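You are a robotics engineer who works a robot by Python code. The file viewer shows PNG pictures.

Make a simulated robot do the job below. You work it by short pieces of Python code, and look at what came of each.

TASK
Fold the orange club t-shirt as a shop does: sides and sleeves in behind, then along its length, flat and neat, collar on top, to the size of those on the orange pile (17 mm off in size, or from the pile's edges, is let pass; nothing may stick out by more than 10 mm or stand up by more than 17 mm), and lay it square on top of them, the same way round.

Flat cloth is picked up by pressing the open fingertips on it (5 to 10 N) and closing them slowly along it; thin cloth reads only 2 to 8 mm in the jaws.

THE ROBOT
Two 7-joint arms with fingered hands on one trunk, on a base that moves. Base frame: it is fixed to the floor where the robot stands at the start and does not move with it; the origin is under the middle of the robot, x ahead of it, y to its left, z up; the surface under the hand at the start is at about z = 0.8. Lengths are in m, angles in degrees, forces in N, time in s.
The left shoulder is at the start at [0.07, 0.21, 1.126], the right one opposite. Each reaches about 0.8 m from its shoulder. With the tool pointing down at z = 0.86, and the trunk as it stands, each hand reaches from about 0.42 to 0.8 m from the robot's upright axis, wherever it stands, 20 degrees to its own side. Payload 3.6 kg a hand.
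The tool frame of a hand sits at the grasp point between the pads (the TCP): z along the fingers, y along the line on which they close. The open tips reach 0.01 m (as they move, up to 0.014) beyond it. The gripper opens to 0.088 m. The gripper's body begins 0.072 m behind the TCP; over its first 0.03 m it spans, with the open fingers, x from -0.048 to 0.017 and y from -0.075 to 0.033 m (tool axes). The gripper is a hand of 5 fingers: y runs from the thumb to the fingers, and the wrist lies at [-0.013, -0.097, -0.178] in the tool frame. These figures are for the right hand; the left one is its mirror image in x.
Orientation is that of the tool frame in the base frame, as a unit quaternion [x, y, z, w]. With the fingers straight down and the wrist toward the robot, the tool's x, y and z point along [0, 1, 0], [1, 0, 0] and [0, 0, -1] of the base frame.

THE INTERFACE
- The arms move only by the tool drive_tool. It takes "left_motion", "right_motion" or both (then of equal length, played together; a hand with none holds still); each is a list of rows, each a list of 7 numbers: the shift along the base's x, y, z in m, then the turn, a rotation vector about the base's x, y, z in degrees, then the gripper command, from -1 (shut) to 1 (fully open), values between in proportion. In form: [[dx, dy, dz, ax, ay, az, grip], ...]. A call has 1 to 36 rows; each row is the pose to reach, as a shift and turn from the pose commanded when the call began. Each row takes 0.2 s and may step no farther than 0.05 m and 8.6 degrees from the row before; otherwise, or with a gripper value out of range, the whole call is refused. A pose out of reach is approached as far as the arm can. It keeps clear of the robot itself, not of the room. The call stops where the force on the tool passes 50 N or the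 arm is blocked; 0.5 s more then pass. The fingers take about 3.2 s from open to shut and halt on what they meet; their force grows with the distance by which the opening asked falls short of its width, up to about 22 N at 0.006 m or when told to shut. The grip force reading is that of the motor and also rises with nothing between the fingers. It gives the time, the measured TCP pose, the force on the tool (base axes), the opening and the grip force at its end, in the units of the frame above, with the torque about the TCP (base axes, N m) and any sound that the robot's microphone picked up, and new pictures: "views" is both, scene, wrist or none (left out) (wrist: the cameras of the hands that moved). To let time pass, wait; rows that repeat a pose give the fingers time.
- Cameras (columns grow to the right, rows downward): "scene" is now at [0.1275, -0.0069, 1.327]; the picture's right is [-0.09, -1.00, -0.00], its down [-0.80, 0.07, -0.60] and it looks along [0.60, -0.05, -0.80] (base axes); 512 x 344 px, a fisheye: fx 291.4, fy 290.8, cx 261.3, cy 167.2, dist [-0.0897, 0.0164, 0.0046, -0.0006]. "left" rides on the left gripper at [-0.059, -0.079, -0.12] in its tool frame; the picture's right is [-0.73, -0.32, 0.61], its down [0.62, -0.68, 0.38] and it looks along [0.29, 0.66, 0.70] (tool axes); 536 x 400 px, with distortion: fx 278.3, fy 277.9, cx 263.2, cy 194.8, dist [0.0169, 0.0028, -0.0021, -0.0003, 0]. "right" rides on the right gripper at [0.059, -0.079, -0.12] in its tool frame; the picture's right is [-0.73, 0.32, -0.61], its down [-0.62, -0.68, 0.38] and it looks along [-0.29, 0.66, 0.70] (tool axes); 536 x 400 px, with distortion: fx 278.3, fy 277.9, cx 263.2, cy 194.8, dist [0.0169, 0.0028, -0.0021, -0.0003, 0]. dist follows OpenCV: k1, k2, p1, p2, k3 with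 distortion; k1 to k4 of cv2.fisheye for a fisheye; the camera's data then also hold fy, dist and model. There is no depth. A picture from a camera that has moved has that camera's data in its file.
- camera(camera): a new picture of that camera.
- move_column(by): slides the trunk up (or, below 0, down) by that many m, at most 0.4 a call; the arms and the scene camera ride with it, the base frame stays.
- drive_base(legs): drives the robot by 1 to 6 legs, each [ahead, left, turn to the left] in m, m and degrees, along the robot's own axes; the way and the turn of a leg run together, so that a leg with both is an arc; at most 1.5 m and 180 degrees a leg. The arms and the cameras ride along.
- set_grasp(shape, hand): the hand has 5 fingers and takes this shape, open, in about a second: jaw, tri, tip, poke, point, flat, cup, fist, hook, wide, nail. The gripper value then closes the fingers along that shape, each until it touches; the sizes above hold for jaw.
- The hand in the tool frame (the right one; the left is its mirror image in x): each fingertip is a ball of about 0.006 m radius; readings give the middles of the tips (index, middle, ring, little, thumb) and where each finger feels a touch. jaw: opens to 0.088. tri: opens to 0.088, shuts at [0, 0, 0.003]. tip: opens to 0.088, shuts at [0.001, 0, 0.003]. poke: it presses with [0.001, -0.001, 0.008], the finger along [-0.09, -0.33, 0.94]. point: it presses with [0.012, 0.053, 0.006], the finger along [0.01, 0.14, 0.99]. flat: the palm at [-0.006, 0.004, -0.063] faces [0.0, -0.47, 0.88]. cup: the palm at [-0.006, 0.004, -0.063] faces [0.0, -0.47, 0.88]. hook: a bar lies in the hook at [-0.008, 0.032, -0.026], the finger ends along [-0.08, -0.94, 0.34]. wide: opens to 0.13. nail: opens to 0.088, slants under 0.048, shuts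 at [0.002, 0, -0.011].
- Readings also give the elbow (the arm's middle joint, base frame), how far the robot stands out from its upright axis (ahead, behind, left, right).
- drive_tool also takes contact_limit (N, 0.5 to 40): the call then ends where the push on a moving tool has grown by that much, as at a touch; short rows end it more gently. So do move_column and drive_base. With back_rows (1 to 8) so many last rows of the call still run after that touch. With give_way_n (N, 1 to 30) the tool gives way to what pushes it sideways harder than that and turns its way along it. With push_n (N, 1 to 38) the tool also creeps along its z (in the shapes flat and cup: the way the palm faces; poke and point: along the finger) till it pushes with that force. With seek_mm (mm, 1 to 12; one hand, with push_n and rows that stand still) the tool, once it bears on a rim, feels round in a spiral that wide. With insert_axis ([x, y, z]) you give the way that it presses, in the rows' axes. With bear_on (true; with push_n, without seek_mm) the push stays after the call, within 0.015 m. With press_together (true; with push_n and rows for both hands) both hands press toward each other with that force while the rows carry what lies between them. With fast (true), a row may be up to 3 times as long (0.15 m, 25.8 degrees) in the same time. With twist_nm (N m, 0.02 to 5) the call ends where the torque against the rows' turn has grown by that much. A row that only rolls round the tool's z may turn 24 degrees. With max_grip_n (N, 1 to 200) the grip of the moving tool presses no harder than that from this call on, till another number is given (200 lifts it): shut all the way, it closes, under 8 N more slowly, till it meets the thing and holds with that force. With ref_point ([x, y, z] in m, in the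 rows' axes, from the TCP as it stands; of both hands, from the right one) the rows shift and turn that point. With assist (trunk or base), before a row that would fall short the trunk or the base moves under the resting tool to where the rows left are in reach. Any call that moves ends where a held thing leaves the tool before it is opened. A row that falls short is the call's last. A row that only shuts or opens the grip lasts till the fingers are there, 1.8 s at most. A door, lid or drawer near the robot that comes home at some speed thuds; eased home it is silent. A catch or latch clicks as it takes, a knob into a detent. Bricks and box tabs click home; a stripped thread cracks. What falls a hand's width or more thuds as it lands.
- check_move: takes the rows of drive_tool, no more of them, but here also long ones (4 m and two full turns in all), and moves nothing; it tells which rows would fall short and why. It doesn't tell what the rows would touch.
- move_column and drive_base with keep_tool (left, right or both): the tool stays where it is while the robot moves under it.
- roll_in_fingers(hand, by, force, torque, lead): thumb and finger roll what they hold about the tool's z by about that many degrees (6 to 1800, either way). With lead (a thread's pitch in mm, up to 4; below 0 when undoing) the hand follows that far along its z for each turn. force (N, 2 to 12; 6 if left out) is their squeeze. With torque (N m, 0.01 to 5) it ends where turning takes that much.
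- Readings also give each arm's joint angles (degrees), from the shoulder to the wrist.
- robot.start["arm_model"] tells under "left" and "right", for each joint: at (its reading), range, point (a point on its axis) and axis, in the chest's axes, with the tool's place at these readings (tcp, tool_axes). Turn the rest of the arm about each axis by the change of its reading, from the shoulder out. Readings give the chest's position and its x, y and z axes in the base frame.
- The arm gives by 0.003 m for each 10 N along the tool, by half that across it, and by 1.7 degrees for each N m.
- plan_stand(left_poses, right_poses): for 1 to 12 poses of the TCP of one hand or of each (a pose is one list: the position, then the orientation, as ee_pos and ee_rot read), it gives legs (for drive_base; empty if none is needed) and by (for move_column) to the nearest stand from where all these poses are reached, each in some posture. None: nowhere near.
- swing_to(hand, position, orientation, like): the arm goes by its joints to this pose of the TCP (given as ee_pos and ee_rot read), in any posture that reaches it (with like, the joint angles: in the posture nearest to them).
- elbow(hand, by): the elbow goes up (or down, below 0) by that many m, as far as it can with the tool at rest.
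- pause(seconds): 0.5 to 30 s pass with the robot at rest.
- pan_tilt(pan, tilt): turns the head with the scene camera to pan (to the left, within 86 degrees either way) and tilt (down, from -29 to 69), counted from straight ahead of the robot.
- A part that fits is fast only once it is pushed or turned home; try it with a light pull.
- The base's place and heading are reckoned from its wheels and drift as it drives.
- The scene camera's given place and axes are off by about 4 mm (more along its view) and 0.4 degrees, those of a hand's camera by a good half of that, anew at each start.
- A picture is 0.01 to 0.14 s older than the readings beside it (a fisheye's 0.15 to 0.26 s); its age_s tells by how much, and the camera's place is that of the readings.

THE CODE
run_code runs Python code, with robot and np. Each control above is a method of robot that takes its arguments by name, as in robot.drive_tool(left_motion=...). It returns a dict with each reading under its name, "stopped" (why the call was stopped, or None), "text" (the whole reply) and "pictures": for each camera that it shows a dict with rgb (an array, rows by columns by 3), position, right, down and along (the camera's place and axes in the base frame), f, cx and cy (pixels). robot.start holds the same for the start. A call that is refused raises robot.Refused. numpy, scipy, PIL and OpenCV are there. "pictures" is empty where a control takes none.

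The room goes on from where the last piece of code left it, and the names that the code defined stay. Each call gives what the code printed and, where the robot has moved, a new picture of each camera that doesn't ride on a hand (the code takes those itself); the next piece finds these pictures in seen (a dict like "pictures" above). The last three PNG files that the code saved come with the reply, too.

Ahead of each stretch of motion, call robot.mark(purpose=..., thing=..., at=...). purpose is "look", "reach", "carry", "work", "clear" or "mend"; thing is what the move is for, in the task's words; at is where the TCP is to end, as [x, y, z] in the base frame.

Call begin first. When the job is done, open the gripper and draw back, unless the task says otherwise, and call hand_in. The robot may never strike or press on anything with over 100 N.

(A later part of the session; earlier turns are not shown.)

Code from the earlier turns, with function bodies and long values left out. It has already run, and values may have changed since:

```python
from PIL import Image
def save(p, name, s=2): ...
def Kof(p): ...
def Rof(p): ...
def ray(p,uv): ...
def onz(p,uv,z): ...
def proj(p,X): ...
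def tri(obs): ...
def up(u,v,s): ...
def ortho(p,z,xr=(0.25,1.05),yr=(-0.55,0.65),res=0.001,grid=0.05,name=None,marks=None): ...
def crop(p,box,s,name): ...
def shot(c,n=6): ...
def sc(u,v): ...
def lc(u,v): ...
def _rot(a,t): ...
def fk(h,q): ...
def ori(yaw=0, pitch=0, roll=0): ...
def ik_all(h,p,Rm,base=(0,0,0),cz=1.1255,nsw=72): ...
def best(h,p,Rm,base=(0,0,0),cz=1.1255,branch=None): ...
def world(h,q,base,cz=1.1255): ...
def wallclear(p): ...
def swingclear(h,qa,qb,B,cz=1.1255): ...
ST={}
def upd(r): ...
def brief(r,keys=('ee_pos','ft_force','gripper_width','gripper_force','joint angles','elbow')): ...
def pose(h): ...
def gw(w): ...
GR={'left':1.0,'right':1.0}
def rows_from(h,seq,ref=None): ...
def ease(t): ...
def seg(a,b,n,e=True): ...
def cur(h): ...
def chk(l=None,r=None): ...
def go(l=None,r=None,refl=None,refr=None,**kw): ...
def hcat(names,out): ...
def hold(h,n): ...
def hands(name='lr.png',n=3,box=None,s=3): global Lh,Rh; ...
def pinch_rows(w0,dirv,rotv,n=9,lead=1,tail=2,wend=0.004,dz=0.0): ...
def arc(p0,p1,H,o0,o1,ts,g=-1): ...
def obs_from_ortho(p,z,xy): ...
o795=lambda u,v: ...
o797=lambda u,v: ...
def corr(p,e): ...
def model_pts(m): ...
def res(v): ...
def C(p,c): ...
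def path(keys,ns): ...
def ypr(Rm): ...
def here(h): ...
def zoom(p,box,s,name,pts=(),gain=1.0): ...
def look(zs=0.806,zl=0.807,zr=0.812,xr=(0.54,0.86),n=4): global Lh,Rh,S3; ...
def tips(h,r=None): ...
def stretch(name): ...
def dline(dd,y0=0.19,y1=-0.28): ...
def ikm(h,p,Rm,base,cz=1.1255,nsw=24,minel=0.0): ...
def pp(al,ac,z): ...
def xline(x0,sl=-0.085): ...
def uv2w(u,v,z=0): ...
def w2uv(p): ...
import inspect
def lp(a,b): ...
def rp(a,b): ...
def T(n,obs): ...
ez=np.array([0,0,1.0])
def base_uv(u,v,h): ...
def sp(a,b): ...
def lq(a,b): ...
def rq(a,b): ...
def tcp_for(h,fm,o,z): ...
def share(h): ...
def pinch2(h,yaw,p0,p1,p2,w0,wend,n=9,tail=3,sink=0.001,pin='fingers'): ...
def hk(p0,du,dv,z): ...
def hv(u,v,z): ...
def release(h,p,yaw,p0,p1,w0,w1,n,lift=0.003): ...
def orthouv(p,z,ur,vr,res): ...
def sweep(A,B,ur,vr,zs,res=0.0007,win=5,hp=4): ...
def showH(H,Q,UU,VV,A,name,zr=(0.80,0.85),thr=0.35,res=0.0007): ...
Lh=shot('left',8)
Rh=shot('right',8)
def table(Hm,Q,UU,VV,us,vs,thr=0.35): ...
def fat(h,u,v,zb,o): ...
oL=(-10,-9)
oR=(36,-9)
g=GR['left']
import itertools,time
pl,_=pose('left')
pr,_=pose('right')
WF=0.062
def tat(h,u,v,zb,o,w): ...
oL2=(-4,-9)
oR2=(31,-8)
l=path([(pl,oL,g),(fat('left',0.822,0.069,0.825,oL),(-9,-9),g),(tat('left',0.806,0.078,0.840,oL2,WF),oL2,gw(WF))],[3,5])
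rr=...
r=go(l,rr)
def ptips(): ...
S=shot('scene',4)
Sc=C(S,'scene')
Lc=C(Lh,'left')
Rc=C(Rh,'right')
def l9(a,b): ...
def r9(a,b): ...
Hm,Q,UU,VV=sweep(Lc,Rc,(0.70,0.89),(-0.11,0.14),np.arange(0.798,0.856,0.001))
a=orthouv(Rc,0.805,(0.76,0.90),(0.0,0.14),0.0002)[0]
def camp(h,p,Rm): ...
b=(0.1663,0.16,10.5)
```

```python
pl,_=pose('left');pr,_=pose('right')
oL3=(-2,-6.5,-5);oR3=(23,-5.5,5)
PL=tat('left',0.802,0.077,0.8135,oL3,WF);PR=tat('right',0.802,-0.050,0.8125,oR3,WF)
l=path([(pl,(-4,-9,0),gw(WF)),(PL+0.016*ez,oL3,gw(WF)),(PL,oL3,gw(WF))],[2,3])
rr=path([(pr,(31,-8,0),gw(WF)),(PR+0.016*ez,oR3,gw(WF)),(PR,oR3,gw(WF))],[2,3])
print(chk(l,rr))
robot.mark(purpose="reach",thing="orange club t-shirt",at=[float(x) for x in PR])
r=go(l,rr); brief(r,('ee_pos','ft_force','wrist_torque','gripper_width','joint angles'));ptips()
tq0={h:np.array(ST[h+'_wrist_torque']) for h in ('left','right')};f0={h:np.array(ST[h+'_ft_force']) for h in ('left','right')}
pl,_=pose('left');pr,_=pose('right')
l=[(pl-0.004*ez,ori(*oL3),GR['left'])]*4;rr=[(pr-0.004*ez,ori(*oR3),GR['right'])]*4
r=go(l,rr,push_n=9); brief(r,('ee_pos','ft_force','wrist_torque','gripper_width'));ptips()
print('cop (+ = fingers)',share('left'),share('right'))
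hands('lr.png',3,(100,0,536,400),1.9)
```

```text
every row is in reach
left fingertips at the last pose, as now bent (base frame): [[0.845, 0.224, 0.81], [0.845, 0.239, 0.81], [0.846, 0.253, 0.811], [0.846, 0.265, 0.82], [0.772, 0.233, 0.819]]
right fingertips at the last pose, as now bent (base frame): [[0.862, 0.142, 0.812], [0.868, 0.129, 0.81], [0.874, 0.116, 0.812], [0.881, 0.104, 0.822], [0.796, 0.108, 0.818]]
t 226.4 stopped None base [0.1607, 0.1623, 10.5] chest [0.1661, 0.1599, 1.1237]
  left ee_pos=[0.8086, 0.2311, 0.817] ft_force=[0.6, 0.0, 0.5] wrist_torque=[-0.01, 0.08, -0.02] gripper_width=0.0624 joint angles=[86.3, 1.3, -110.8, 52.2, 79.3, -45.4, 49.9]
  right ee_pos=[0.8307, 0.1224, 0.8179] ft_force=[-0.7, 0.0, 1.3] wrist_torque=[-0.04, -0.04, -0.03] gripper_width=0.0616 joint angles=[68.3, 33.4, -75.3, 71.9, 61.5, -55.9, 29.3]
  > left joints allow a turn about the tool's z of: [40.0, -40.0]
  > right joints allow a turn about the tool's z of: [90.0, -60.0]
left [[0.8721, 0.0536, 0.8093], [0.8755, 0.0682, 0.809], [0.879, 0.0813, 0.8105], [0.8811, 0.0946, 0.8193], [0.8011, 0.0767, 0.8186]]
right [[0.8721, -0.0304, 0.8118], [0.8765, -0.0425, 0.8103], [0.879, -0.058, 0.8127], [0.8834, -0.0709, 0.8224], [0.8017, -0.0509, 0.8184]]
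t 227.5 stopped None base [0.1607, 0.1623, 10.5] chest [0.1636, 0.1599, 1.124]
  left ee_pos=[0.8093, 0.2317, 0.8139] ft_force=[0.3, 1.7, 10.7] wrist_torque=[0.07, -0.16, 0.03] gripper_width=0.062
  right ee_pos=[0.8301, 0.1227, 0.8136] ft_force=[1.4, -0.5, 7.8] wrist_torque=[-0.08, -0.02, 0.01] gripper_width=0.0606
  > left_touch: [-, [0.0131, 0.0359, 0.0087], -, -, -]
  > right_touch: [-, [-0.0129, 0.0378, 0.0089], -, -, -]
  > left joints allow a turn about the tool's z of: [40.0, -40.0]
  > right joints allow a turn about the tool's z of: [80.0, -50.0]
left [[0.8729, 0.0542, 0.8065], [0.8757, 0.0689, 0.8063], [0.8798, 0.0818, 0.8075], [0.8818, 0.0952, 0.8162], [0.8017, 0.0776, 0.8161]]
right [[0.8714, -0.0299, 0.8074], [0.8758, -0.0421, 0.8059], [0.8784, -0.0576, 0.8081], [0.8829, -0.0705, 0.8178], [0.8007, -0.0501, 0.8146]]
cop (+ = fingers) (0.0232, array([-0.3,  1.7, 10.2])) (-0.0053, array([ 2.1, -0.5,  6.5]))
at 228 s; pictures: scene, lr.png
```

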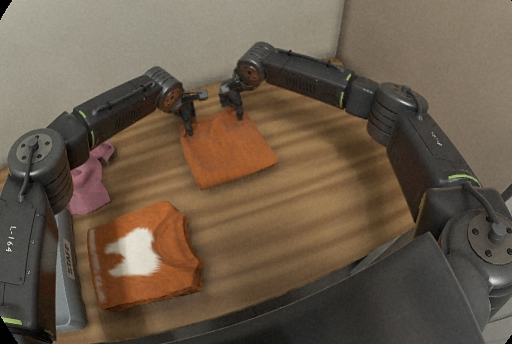

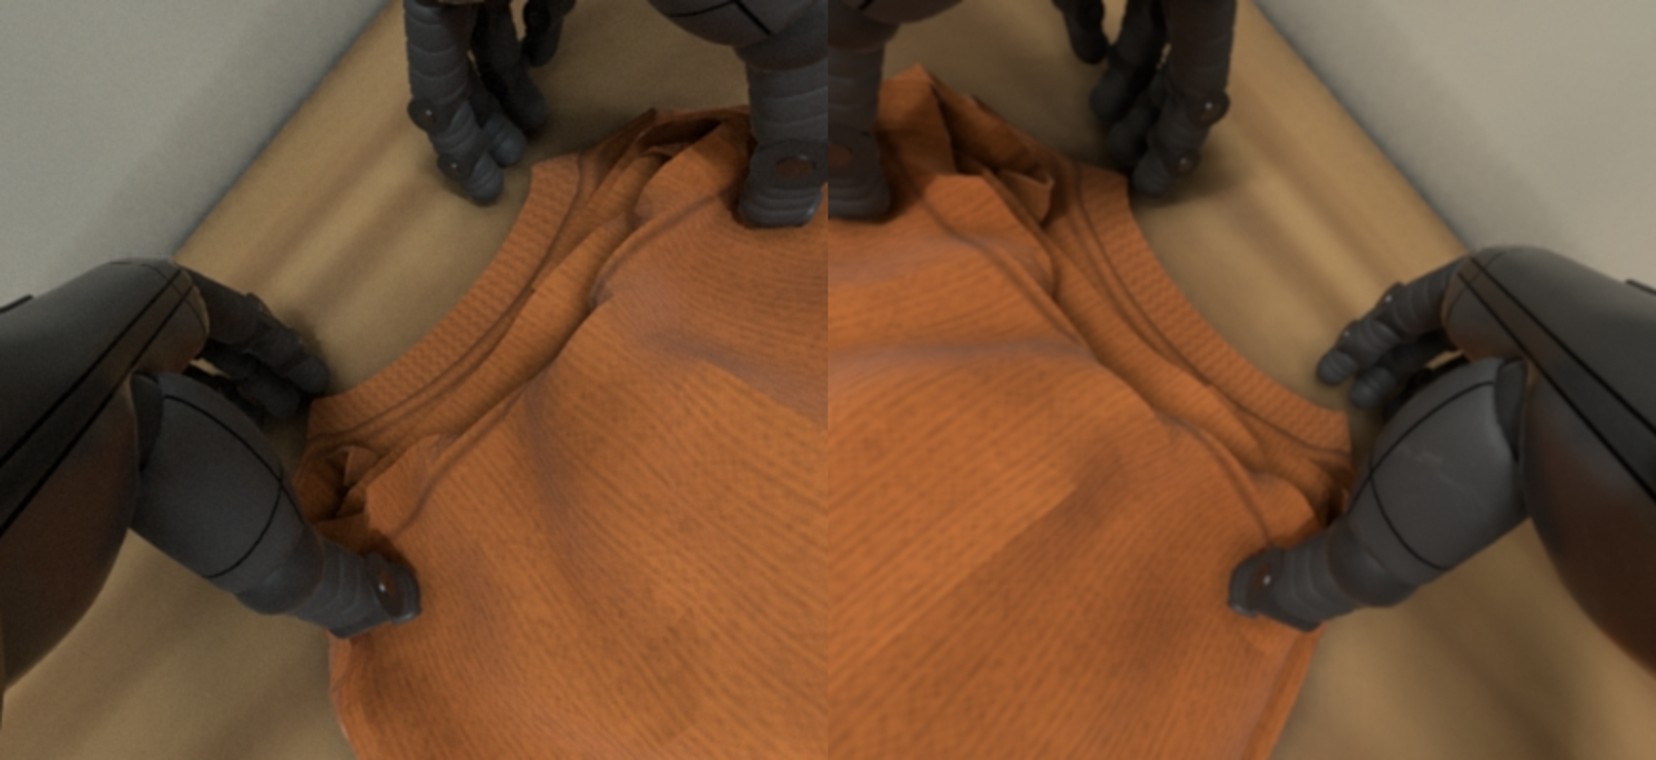

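```python
def scoop(h,yaw,roll,pnow,c,wa,wb,n,wend=0.010,lead=0,tail=0,pmax=21,sink=0.0):
    p,Rm=pose(h)
    def pit(w): return -min(pmax,np.degrees(np.arcsin(c/(max(w,wend)+0.013))))
    def offT(w,pt): return ori(yaw,pt,roll)@np.array([0,-max(w,wend)/2-0.0065,0.002])
    def offF(w,pt): return ori(yaw,pt,roll)@np.array([0,max(w,wend)/2+0.0065,0.004])
    T0=p+offT(wa,pnow)
    # new start pitch: keep the fingers' height, thumb xy
    T0[2]=(p+offF(wa,pnow))[2]-offF(wa,pit(wa))[2]+offT(wa,pit(wa))[2]
    ws=[wa]*lead+[wa+(wb-wa)*i/n for i in range(1,n+1)]+[wb]*tail
    return [(T0-offT(w,pit(w))-sink*ez*min(1,(k+1)/n),ori(yaw,pit(w),roll),gw(w)) for k,w in enumerate(ws)],pit(wb)
l,pL=scoop('left',-2,-5,-6.5,0.0068,WF,0.034,6,lead=2)
rr,pR=scoop('right',23,5,-5.5,0.0072,WF,0.034,6,lead=2)
print(pL,pR,[np.round(a[0]-pose('left')[0],4) for a in l])
print(chk(l,rr))
robot.mark(purpose="work",thing="orange club t-shirt",at=[float(x) for x in rr[-1][0]])
r=go(l,rr,push_n=10); brief(r,('ee_pos','ft_force','wrist_torque','gripper_width','gripper_force'));ptips()
print('cop (+ = fingers)',share('left'),share('right'))
hands('lr.png',3,(100,0,536,400),1.9)
```

```text
-8.318798422566937 -8.811923603397677 [array([ 0.    ,  0.0001, -0.0008]), array([ 0.    ,  0.0001, -0.0008]), array([-0.0023,  0.0002, -0.0008]), array([-0.0046,  0.0002, -0.0008]), array([-0.0069,  0.0003, -0.0008]), array([-0.0093,  0.0004, -0.0008]), array([-0.0116,  0.0005, -0.0008]), array([-0.0139,  0.0006, -0.0008])]
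every row is in reach
left fingertips at the last pose, as now bent (base frame): [[0.83, 0.224, 0.8], [0.83, 0.238, 0.8], [0.832, 0.254, 0.801], [0.832, 0.265, 0.81], [0.756, 0.233, 0.813]]
right fingertips at the last pose, as now bent (base frame): [[0.848, 0.136, 0.802], [0.855, 0.123, 0.8], [0.86, 0.111, 0.802], [0.868, 0.099, 0.812], [0.783, 0.102, 0.814]]
t 229.9 stopped None base [0.1608, 0.1623, 10.5] chest [0.1643, 0.1602, 1.1238]
  left ee_pos=[0.7958, 0.2318, 0.8133] ft_force=[2.8, 0.4, 9.0] wrist_torque=[0.07, -0.04, -0.03] gripper_width=0.0362 gripper_force=0.6
  right ee_pos=[0.8185, 0.1188, 0.8133] ft_force=[2.3, 1.7, 8.5] wrist_torque=[-0.07, -0.05, -0.02] gripper_width=0.0352 gripper_force=0.1
  > left_touch: [[-0.0011, 0.0246, 0.0101], [0.013, 0.0207, 0.0085], -, -, -]
  > right_touch: [-, [-0.0131, 0.0202, 0.0099], -, -, -]
  > left joints allow a turn about the tool's z of: [50.0, -50.0]
  > right joints allow a turn about the tool's z of: [80.0, -60.0]
left [[0.8455, 0.0606, 0.8068], [0.8495, 0.0743, 0.806], [0.8535, 0.0887, 0.8076], [0.8597, 0.1007, 0.8171], [0.7989, 0.0782, 0.8141]]
right [[0.8463, -0.0339, 0.807], [0.8469, -0.0488, 0.8067], [0.8533, -0.061, 0.8082], [0.8593, -0.075, 0.8167], [0.7991, -0.0492, 0.8145]]
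cop (+ = fingers) (0.0136, array([2.2, 0.4, 8.5])) (-0.0004, array([3. , 1.7, 7.2]))
at 231 s; pictures: scene, lr.png
```

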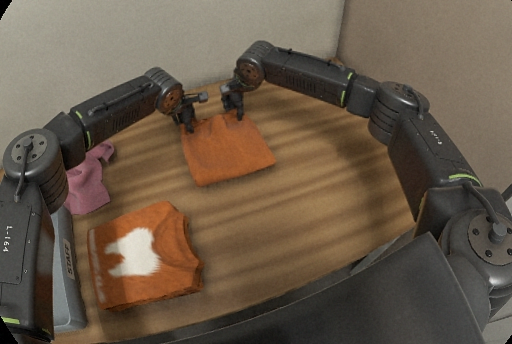

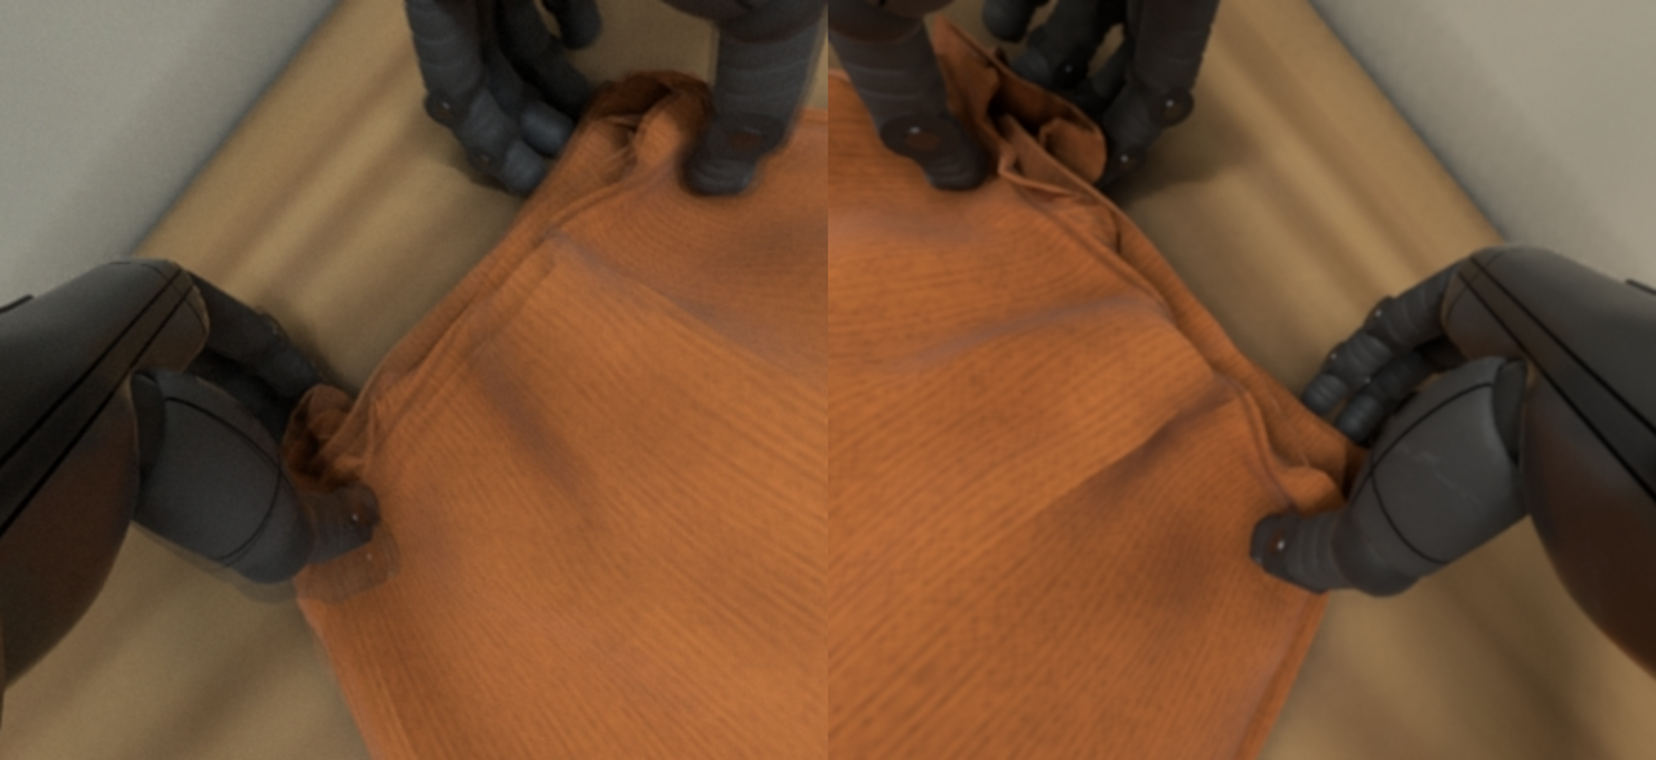

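```python
hands('lr.png',5,(130,0,450,340),2.6)
r=robot.camera(camera='scene');print(r['text'][:900])
```

```text
taken
at 231 s; pictures: lr.png
```

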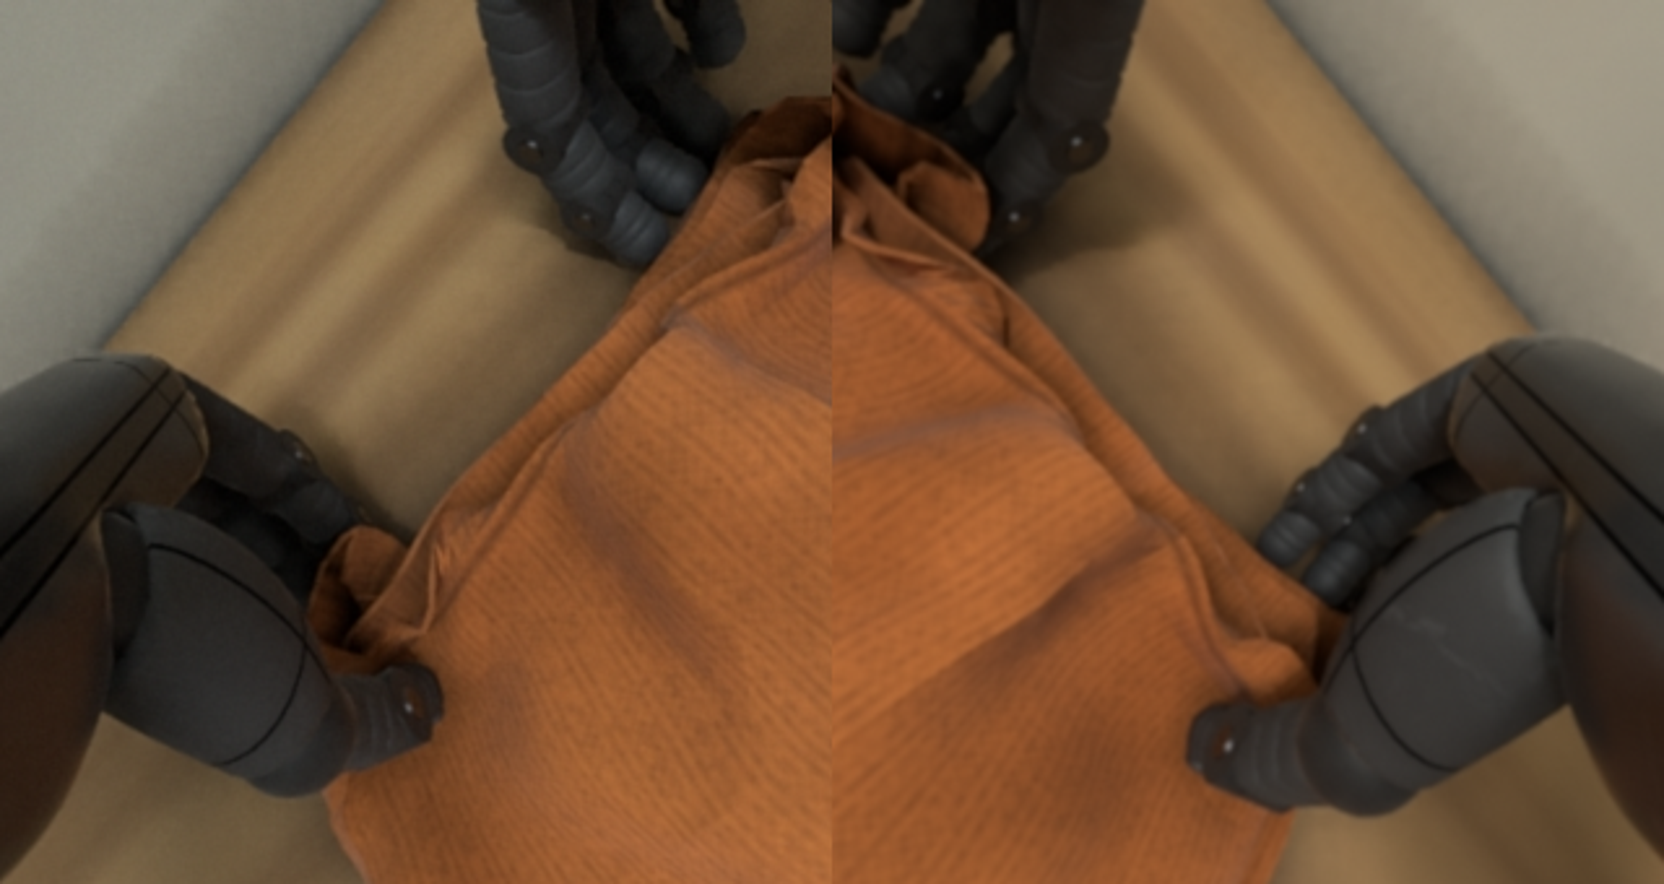

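```python
r=upd(robot.pause(seconds=0.5)); brief(r,('ee_pos','ft_force','wrist_torque','gripper_width','gripper_force'));ptips()
print(ST['left_fingertips'],ST['right_fingertips'])
print('cop (+ = fingers)',share('left'),share('right'))
```

```text
t 231.5 stopped None base [0.1607, 0.1623, 10.5] chest [0.1638, 0.1599, 1.1238]
  left ee_pos=[0.7947, 0.2311, 0.8128] ft_force=[1.7, -0.3, 7.2] wrist_torque=[-0.02, 0.09, -0.01] gripper_width=0.0216 gripper_force=0.5
  right ee_pos=[0.8175, 0.1184, 0.8131] ft_force=[-0.9, 0.9, 8.8] wrist_torque=[-0.07, -0.04, -0.01] gripper_width=0.0354 gripper_force=0.1
  > right_touch: [-, [-0.013, 0.0207, 0.0088], -, -, -]
left [[0.8379, 0.0615, 0.8076], [0.8424, 0.0759, 0.8059], [0.841, 0.0903, 0.8077], [0.8475, 0.1037, 0.8179], [0.8086, 0.0729, 0.8137]]
right [[0.8452, -0.0341, 0.8068], [0.8472, -0.0478, 0.8059], [0.8522, -0.0612, 0.808], [0.8582, -0.0752, 0.8165], [0.8016, -0.049, 0.8143]]
[[-0.0056, 0.0158, 0.0034], [0.0096, 0.0169, 0.0036], [0.0231, 0.0118, 0.0013], [0.0367, 0.0132, -0.0105], [-0.0018, -0.016, 0.0017]] [[0.0051, 0.0227, 0.0033], [-0.0087, 0.0219, 0.0032], [-0.0226, 0.0236, -0.0004], [-0.0367, 0.0251, -0.0104], [0.0001, -0.0236, 0.0024]]
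cop (+ = fingers) (-0.0014, array([ 1.1, -0.3,  6.7])) (-0.0016, array([-0.2,  0.9,  7.5]))
at 232 s; pictures: scene
```

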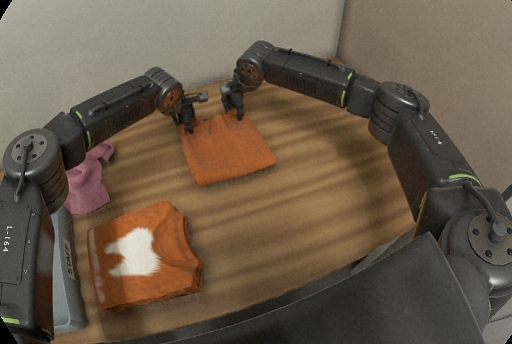

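```python
l,pL=scoop('left',-2,-5,-8.3,0.0062,0.0216,0.0,7,wend=0.011,tail=3)
rr,pR=scoop('right',23,5,-8.8,0.0072,0.0354,0.0,7,wend=0.011,tail=3)
print(pL,pR,[np.round(a[0]-pose('left')[0],4) for a in l[:7]],[np.round(a[0]-pose('right')[0],4) for a in rr[:7]])
print(chk(l,rr))
r=go(l,rr,push_n=9); brief(r,('ee_pos','ft_force','wrist_torque','gripper_width','gripper_force','joint angles'));ptips()
hands('lr.png',3,(130,0,450,340),2.6)
S=shot('scene',4);Sc=C(S,'scene');zoom(Sc,(160,80,310,215),7,'z.png')
```

```text
-14.971190995947843 -17.45760312372209 [array([-0.0016,  0.    ,  0.0006]), array([-0.0031,  0.0001,  0.0006]), array([-0.0046,  0.0001,  0.0005]), array([-0.0053,  0.0001,  0.0005]), array([-0.0053,  0.0001,  0.0005]), array([-0.0053,  0.0001,  0.0005]), array([-0.0053,  0.0001,  0.0005])] [array([-0.0023, -0.001 , -0.0001]), array([-0.0046, -0.002 , -0.0001]), array([-0.007 , -0.003 , -0.0001]), array([-0.0093, -0.0039, -0.0001]), array([-0.0112, -0.0048, -0.0002]), array([-0.0112, -0.0048, -0.0002]), array([-0.0112, -0.0048, -0.0002])]
every row is in reach
left fingertips at the last pose, as now bent (base frame): [[0.802, 0.225, 0.802], [0.805, 0.239, 0.802], [0.8, 0.254, 0.804], [0.804, 0.268, 0.813], [0.773, 0.231, 0.812]]
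right fingertips at the last pose, as now bent (base frame): [[0.823, 0.126, 0.799], [0.828, 0.113, 0.798], [0.836, 0.101, 0.799], [0.845, 0.09, 0.807], [0.785, 0.103, 0.814]]
t 234.1 stopped None base [0.1607, 0.1623, 10.5] chest [0.1638, 0.1602, 1.1238]
  left ee_pos=[0.7896, 0.2314, 0.8132] ft_force=[1.2, -0.6, 8.5] wrist_torque=[-0.05, 0.03, -0.04] gripper_width=0.0074 gripper_force=22.5 joint angles=[84.2, -0.6, -106.5, 46.2, 86.9, -53.4, 39.6]
  right ee_pos=[0.8066, 0.114, 0.8128] ft_force=[1.3, 2.5, 9.9] wrist_torque=[-0.02, 0.08, 0.0] gripper_width=0.0096 gripper_force=22.8 joint angles=[69.9, 30.2, -75.2, 65.9, 69.6, -66.7, 23.1]
  > right_touch: [-, [-0.0122, 0.0101, 0.0087], -, -, -]
  > left joints allow a turn about the tool's z of: [40.0, -30.0]
  > right joints allow a turn about the tool's z of: [70.0, -50.0]
left [[0.8264, 0.0656, 0.8082], [0.831, 0.0792, 0.8066], [0.8303, 0.0924, 0.8066], [0.8359, 0.1063, 0.8185], [0.8113, 0.0735, 0.8144]]
right [[0.8215, -0.0408, 0.8071], [0.8236, -0.0525, 0.806], [0.8228, -0.0667, 0.808], [0.8293, -0.0805, 0.8173], [0.8085, -0.0445, 0.8145]]
at 234 s; pictures: scene, lr.png, z.png
```

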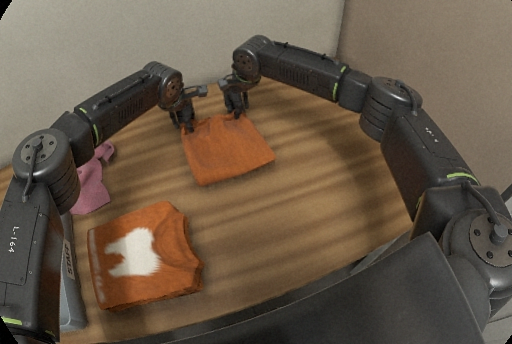

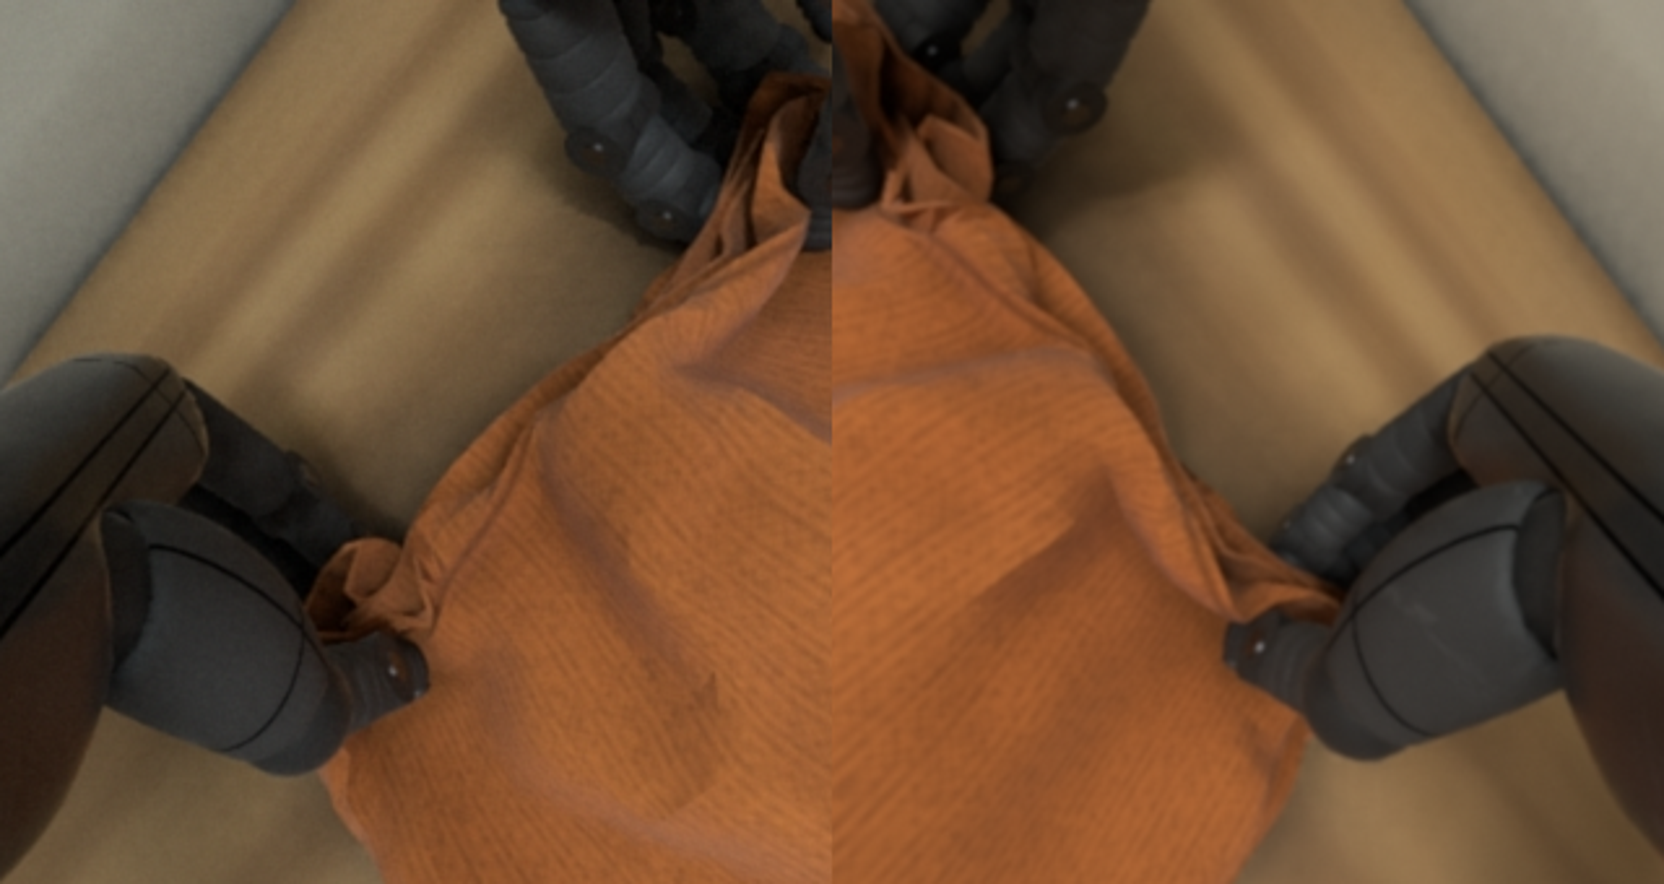

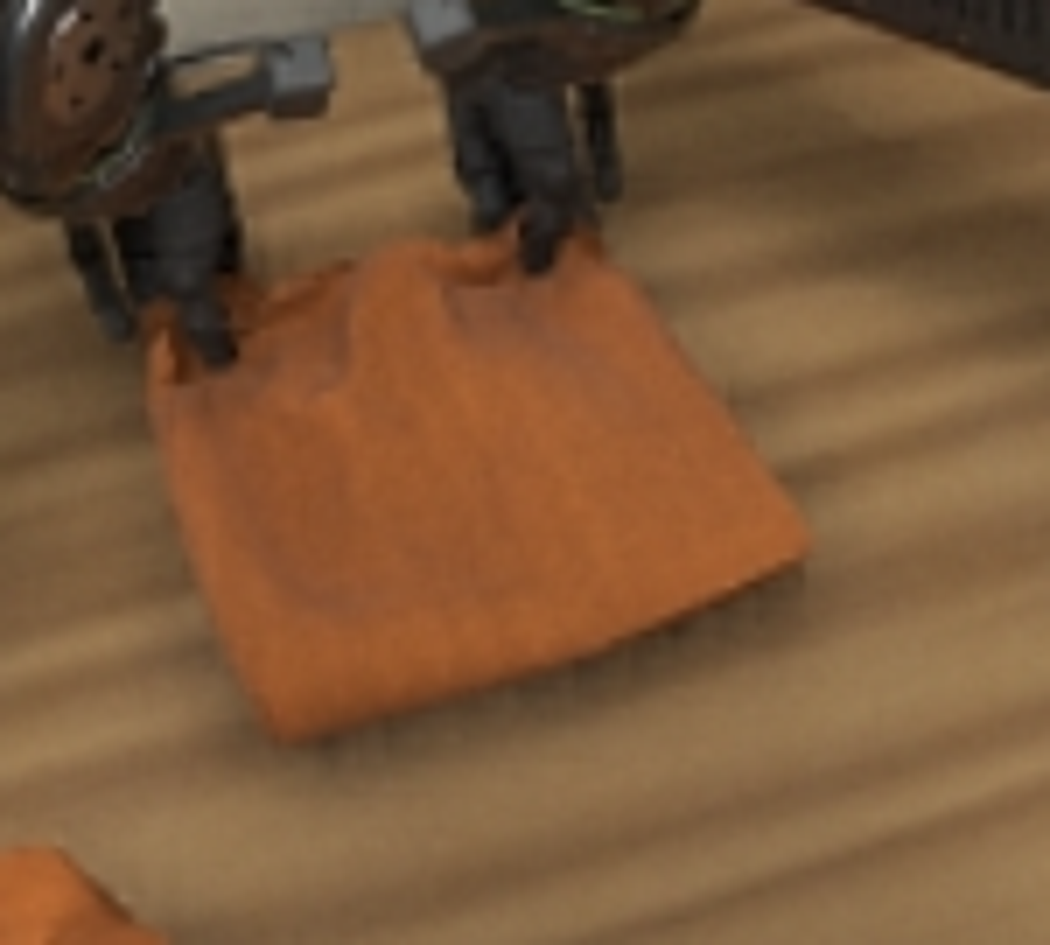

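```python
keysF=[(0.36,1.07,0),(0.29,1.0,12),(0.225,0.93,25),(0.19,0.878,35)]
res_=[]
for bu,bv,hd,cz in itertools.product((0.11,0.135,0.16),(-0.14,-0.11,-0.08,-0.05),(50,56,62,68),(1.2,1.3,1.39)):
    b=base_uv(bu,bv,hd)
    mr=min(ikm('right',uv2w(0.590,v,z),ori(113,pt,5),b,cz)[0] for v,z,pt in keysF)
    ml=[min(ikm('left',uv2w(0.468,v,z),ori(y,pt,-5),b,cz)[0] for v,z,pt in keysF) for y in (62,75)]
    res_.append((min(mr,ml[0]),mr,ml[0],ml[1],bu,bv,hd,cz))
res_.sort(reverse=True)
for x in res_[:14]: print(np.round(x,2))
b=base_uv(0.15,-0.10,60)
for cz in (1.3,1.39):
  for v,z,pt in keysF:
    for y,ro in ((62,-5),(75,-5),(75,-15),(75,8)):
        m,q,e=ikm('left',uv2w(0.468,v,z),ori(y,pt,ro),b,cz,nsw=72);print(cz,v,y,ro,round(m),np.round(q))
    m,q,e=ikm('right',uv2w(0.59,v,z),ori(113,pt,5),b,cz,nsw=72);print('   R',round(m),np.round(q))
```

```text
[20.79 27.73 20.79 12.71  0.14 -0.14 68.    1.39]
[20.36 37.71 20.36 12.62  0.16 -0.14 68.    1.3 ]
[19.85 29.2  19.85  9.71  0.11 -0.14 68.    1.3 ]
[19.37 34.57 19.37 12.26  0.16 -0.14 68.    1.39]
[19.35 36.86 19.35 10.29  0.14 -0.11 68.    1.39]
[19.32 21.27 19.32 14.66  0.16 -0.14 62.    1.39]
[18.73 36.31 18.73 13.13  0.14 -0.14 68.    1.3 ]
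[18.58 20.6  18.58  9.66  0.11 -0.11 62.    1.39]
[18.22 23.53 18.22 10.25  0.14 -0.14 62.    1.3 ]
[17.99 36.2  17.99 13.34  0.16 -0.11 62.    1.39]
[17.87 18.7  17.87  7.97  0.11 -0.14 68.    1.39]
[17.62 37.54 17.62  7.66  0.11 -0.11 68.    1.3 ]
[17.57 39.96 17.57 10.72  0.16 -0.11 68.    1.39]
[16.78 29.41 16.78 11.4   0.14 -0.11 62.    1.39]
1.3 0.36 62 -5 24 [ 108.   27. -123.  105.   58.  -55.   97.]
1.3 0.36 75 -5 20 [ 110.   22. -125.  103.   61.  -61.  110.]
1.3 0.36 75 -15 23 [ 108.   28. -124.  107.   53.  -55.  117.]
1.3 0.36 75 8 15 [ 115.   10. -132.   97.   74.  -64.  104.]
   R 38 [  92.   20. -106.   62.  116.  -43.  -19.]
1.3 0.29 62 -5 14 [ 102.   13. -133.  113.   31.  -67.  132.]
1.3 0.29 75 -5 9 [ 106.    4. -136.  110.   44.  -72.  144.]
1.3 0.29 75 -15 11 [ 104.    9. -136.  113.   33.  -70.  152.]
1.3 0.29 75 8 8 [ 109.   -6. -139.  104.   58.  -72.  134.]
   R 51 [ 76.  39. -96.  85.  97. -27. -15.]
1.3 0.225 62 -5 22 [ -3.  -1. -42. 108. -45. -59.  52.]
1.3 0.225 75 -5 14 [ -4.  -9. -42. 102. -59. -66.  62.]
1.3 0.225 75 -15 17 [ -3.  -3. -44. 105. -54. -64.  72.]
1.3 0.225 75 8 10 [ -2. -13. -43.  97. -65. -71.  53.]
   R 58 [ 38.  47. -61.  90. 100. -23. -45.]
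1.3 0.19 62 -5 25 [ -2.   3. -54.  94. -68. -56.  82.]
1.3 0.19 75 -5 15 [ -6.  -8. -48.  87. -80. -63.  87.]
1.3 0.19 75 -15 19 [ -4.  -4. -51.  89. -76. -62.  98.]
1.3 0.19 75 8 12 [ -4. -11. -49.  83. -82. -67.  75.]
   R 48 [ 13.  36. -32.  82. 115. -33. -81.]
1.39 0.36 62 -5 26 [  92.   27. -119.   99.   44.  -55.  100.]
1.39 0.36 75 -5 21 [  97.   20. -126.   98.   49.  -59.  116.]
1.39 0.36 75 -15 25 [  91.   28. -120.  101.   39.  -56.  119.]
1.39 0.36 75 8 16 [ 100.   10. -131.   91.   60.  -65.  108.]
   R 34 [  84.   16. -111.   54.  122.  -35.  -28.]
1.39 0.29 62 -5 18 [  4.  -5. -27. 102. -23. -63.  33.]
1.39 0.29 75 -5 12 [  5.  -9. -30.  99. -36. -69.  47.]
1.39 0.29 75 -15 18 [  3.  -5. -28. 102. -29. -63.  52.]
1.39 0.29 75 8 7 [  6. -16. -28.  93. -49. -72.  39.]
   R 53 [ 62.  34. -89.  73. 100. -24. -30.]
1.39 0.225 62 -5 27 [  2.   4. -49.  90. -51. -54.  75.]
1.39 0.225 75 -5 18 [  1.  -3. -47.  85. -60. -63.  82.]
1.39 0.225 75 -15 23 [ -0.  -0. -47.  87. -59. -57.  91.]
1.39 0.225 75 8 13 [  1. -10. -44.  79. -67. -66.  71.]
   R 52 [ 26.  33. -48.  72. 108. -29. -71.]
1.39 0.19 62 -5 24 [  5.   2. -62.  71. -74. -57. 106.]
1.39 0.19 75 -5 15 [  3.  -8. -54.  62. -81. -65. 109.]
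1.39 0.19 75 -15 17 [  2.  -6. -54.  64. -83. -61. 119.]
1.39 0.19 75 8 11 [  4. -12. -54.  57. -82. -69.  97.]
   R 36 [  15.   24.  -29.   56.  124.  -43. -106.]
at 234 s; pictures: none, as the robot has not moved
```

```python
src=inspect.getsource(ikm).replace('def ikm(','def ikall(').replace("i=m.argmax();return m[i],q[i],el[i]","return m,q,el")
exec(src)
def swv(h,p,Rm,b,cz):
    m,q,e=ikall(h,p,Rm,b,cz,nsw=72)
    if q is None: return None
    ok=(q[:,0]>-40)&(q[:,0]<150)&(q[:,2]<20)
    o=np.argsort(q[ok,0]);return q[ok,0][o],m[ok][o],e[ok][o]
def row(h,p,Rm,b,cz,js=(-10,10,30,50,70,90,105,120)):
    s=swv(h,p,Rm,b,cz)
    if s is None: return 'out'
    return ' '.join('%4.0f'%np.interp(j,s[0],s[1],left=-99,right=-99) for j in js)
for (bu,bv,hd,cz) in ((0.15,-0.10,60,1.3),(0.15,-0.10,60,1.39),(0.15,-0.13,66,1.36)):
    b=base_uv(bu,bv,hd);print(bu,bv,hd,cz)
    for y in (58,70):
        for v,z,pt in ((0.36,1.07,0),(0.325,1.04,5),(0.29,1.0,12),(0.225,0.93,20),(0.19,0.878,20),(0.19,0.878,35)):
            print('  ',y,v,pt,row('left',uv2w(0.468,v,z),ori(y,pt,-8),b,cz))
```

```text
0.15 -0.1 60 1.3
   58 0.36 0  -99  -99  -17   -7    6   18   28    7
   58 0.325 5  -99  -99  -10   -2    7   17   21    1
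   58 0.29 12  -99    3   -1    1    6   12   10  -10
   58 0.225 20   11   13    4   -1   -3    1  -12  -99
   58 0.19 20   17   15    5   -2   -4   -8  -99  -99
   58 0.19 35   22   17    1  -11  -17  -99  -99  -99
   70 0.36 0  -99  -99  -21  -14   -3    9   21    8
   70 0.325 5  -99  -99  -15  -11   -4    7   18    2
   70 0.29 12  -99   -0  -10  -10   -6    2   11   -7
   70 0.225 20    7    4   -8  -14  -14   -5  -10  -99
   70 0.19 20   12    5   -7  -13  -12   -8  -99  -99
   70 0.19 35   15    5  -11  -22  -23  -99  -99  -99
0.15 -0.1 60 1.39
   58 0.36 0  -99  -99   -0    9   19   29    8  -99
   58 0.325 5  -99    7    7   12   19   22   -0  -99
   58 0.29 12  -99   17   13   13   15    8  -19  -99
   58 0.225 20   12   25   14    7    4  -99  -99  -99
   58 0.19 20   13   27   15    7   -9  -99  -99  -99
   58 0.19 35   14   24    6   -6  -99  -99  -99  -99
   70 0.36 0  -99  -99   -5    1   10   22    9  -26
   70 0.325 5  -99    7   -1    2    8   18    0  -99
   70 0.29 12  -99   11    3    1    4    9  -17  -99
   70 0.225 20    8   14    2   -4   -3  -99  -99  -99
   70 0.19 20    7   17    3   -3  -12  -99  -99  -99
   70 0.19 35    6   12   -4  -13  -99  -99  -99  -99
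0.15 -0.13 66 1.36
   58 0.36 0  -99  -99   -6    6   19   33   13  -20
   58 0.325 5  -99  -99    5   12   20   28    7  -99
   58 0.29 12  -99   15   14   16   19   16   -7  -99
   58 0.225 20  -25   28   19   13   10  -11  -99  -99
   58 0.19 20    6   29   20   12    5  -99  -99  -99
   58 0.19 35   11   29   14    1  -22  -99  -99  -99
   70 0.36 0  -99  -99   -5    0   11   24   14  -17
   70 0.325 5  -99  -99   -0    3   10   21    7  -27
   70 0.29 12  -99   13    5    4    8   16   -6  -99
   70 0.225 20   -8   19    7    1    0  -12  -99  -99
   70 0.19 20    2   21    8    1    2  -99  -99  -99
   70 0.19 35    4   19    2   -9  -99  -99  -99  -99
at 234 s; pictures: none, as the robot has not moved
```

```python
for (bu,bv,hd,cz) in ((0.145,-0.10,66,1.385),(0.145,-0.10,72,1.385),(0.16,-0.09,70,1.385)):
    b=base_uv(bu,bv,hd);print(bu,bv,hd,cz)
    KK=((0.33,1.16,0),(0.36,1.07,0),(0.325,1.04,5),(0.29,1.0,12),(0.225,0.93,20),(0.19,0.878,30))
    for y in (60,70):
        for v,z,pt in KK:
            print('  L',y,v,pt,row('left',uv2w(0.468,v,z),ori(y,pt,-8),b,cz))
    for v,z,pt in KK:
        print('  R',v,pt,row('right',uv2w(0.59,v,z),ori(113,pt,5),b,cz))
```

```text
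0.145 -0.1 66 1.385
  L 60 0.33 0  -99  -99  -30  -11    1   15   27   10
  L 60 0.36 0  -99  -99   -1    7   18   31    9  -99
  L 60 0.325 5  -99  -12    6   11   18   23    1  -99
  L 60 0.29 12  -99   18   13   13   16   10  -15  -99
  L 60 0.225 20    4   26   16    9    7  -99  -99  -99
  L 60 0.19 30    8   25   12    1  -99  -99  -99  -99
  L 70 0.33 0  -99  -99  -18  -17   -6    8   20   11
  L 70 0.36 0  -99  -99   -4    1   11   24    9  -26
  L 70 0.325 5  -99  -21    1    3   10   20    2  -99
  L 70 0.29 12  -99   15    6    4    7   10  -14  -99
  L 70 0.225 20    1   19    6   -1    0  -99  -99  -99
  L 70 0.19 30    2   19    3   -6  -99  -99  -99  -99
  R 0.33 0  -99  -99  -99   -5   19   36   23  -12
  R 0.36 0  -99  -99  -99   12   33   27  -18  -99
  R 0.325 5  -99  -99  -99   30   48   21  -22  -99
  R 0.29 12  -99  -99   29   51   44    8  -99  -99
  R 0.225 20  -99   17   53   -3   13  -99  -99  -99
  R 0.19 30  -99   41  -10   13  -14  -99  -99  -99
0.145 -0.1 72 1.385
  L 60 0.33 0  -99  -99  -13  -10    2   17   29   11
  L 60 0.36 0  -99  -99    2    8   20   31    8  -99
  L 60 0.325 5  -99  -99    8   13   21   23    1  -99
  L 60 0.29 12  -99   13   16   16   19   10  -15  -99
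  L 60 0.225 20   -0   22   19   13   10  -99  -99  -99
  L 60 0.19 30    4   20   16    5  -99  -99  -99  -99
  L 70 0.33 0  -99  -99  -14  -15   -4   10   24   12
  L 70 0.36 0  -99  -99   -0    3   13   27    8  -99
  L 70 0.325 5  -99  -24    4    5   12   23    2  -99
  L 70 0.29 12  -99   11    9    7   10   10  -14  -99
  L 70 0.225 20   -3   18   10    3    4  -99  -99  -99
  L 70 0.19 30   -2   15    7   -2  -99  -99  -99  -99
  R 0.33 0  -99  -99  -99    3   22   36   25   -4
  R 0.36 0  -99  -99  -99   18   36   29   -9  -99
  R 0.325 5  -99  -99   -0   35   51   22  -11  -99
  R 0.29 12  -99  -99   40   57   43   10  -99  -99
  R 0.225 20  -99   51   32    7    4  -99  -99  -99
  R 0.19 30  -99    6   14    5  -16  -99  -99  -99
0.16 -0.09 70 1.385
  L 60 0.33 0  -99  -99  -18  -12    1   15   27   12
  L 60 0.36 0  -99  -99   -1    7   18   29   10  -22
  L 60 0.325 5  -99    1    6   11   18   23    2  -99
  L 60 0.29 12  -99   18   13   13   15   10  -13  -99
  L 60 0.225 20    8   27   16    9    6  -99  -99  -99
  L 60 0.19 30   11   25   12    0  -99  -99  -99  -99
  L 70 0.33 0  -99  -99  -19  -17   -6    8   20   13
  L 70 0.36 0  -99  -99   -4    1   11   24   10  -19
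  L 70 0.325 5  -99    2    1    3    9   21    3  -99
  L 70 0.29 12  -32   14    5    3    6   10  -12  -99
  L 70 0.225 20    5   18    6   -1   -0  -99  -99  -99
  L 70 0.19 30    6   18    2   -6  -99  -99  -99  -99
  R 0.33 0  -99  -99  -99    2   22   37   26   -2
  R 0.36 0  -99  -99  -99   18   36   30   -8  -99
  R 0.325 5  -99  -99   11   35   50   23   -8  -99
  R 0.29 12  -99  -99   40   56   42   10  -99  -99
  R 0.225 20  -99   52   41   11   -4  -99  -99  -99
  R 0.19 30  -99    6   15    1  -13  -99  -99  -99
at 234 s; pictures: none, as the robot has not moved
```

```python
pl,_=pose('left');pr,_=pose('right');FL0,FR0=pl.copy(),pr.copy()
print(w2uv(pl),w2uv(pr))
l=path([(pl,(-2,-15,-5),-1),(hk(pl,-0.005,0.001,0.832),(-2,-15,-5),-1),(hk(pl,-0.030,0.003,0.872),(-2,-14,-5),-1)],[3,3])
rr=path([(pr,(23,-17.5,5),-1),(hk(pr,-0.003,-0.001,0.832),(23,-17,5),-1),(hk(pr,-0.027,-0.003,0.872),(23,-14,5),-1)],[3,3])
print(chk(l,rr))
robot.mark(purpose="carry",thing="orange club t-shirt",at=[float(x) for x in uv2w(0.59,0.19,0.878)])
r=go(l,rr); brief(r,('ee_pos','ft_force','gripper_width','gripper_force','joint angles'))
hands('lr.png',2,(0,0,536,400),1.55)
S=shot('scene',3);Sc=C(S,'scene');zoom(Sc,(160,70,310,205),7,'z.png')
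```

```text
[0.81963616 0.07214924] [ 0.81329596 -0.0463052 ]
every row is in reach
left fingertips at the last pose, as now bent (base frame): [[0.767, 0.224, 0.863], [0.768, 0.238, 0.861], [0.765, 0.251, 0.862], [0.767, 0.265, 0.873], [0.751, 0.228, 0.869]]
right fingertips at the last pose, as now bent (base frame): [[0.788, 0.113, 0.861], [0.793, 0.101, 0.86], [0.794, 0.086, 0.862], [0.803, 0.075, 0.872], [0.775, 0.106, 0.868]]
t 235.9 stopped None base [0.1607, 0.1623, 10.5] chest [0.1659, 0.1599, 1.1237]
  left ee_pos=[0.7591, 0.228, 0.8672] ft_force=[1.1, -2.9, -0.9] gripper_width=0.0032 gripper_force=22.0 joint angles=[92.2, 7.5, -106.0, 66.7, 83.0, -57.8, 52.9]
  right ee_pos=[0.7798, 0.1051, 0.8668] ft_force=[-0.4, 3.0, -0.1] gripper_width=0.0068 gripper_force=22.3 joint angles=[71.8, 38.8, -72.9, 83.5, 68.0, -71.4, 31.4]
  > left joints allow a turn about the tool's z of: [70.0, -50.0]
  > right joints allow a turn about the tool's z of: [80.0, -60.0]
at 236 s; pictures: scene, lr.png, z.png
```

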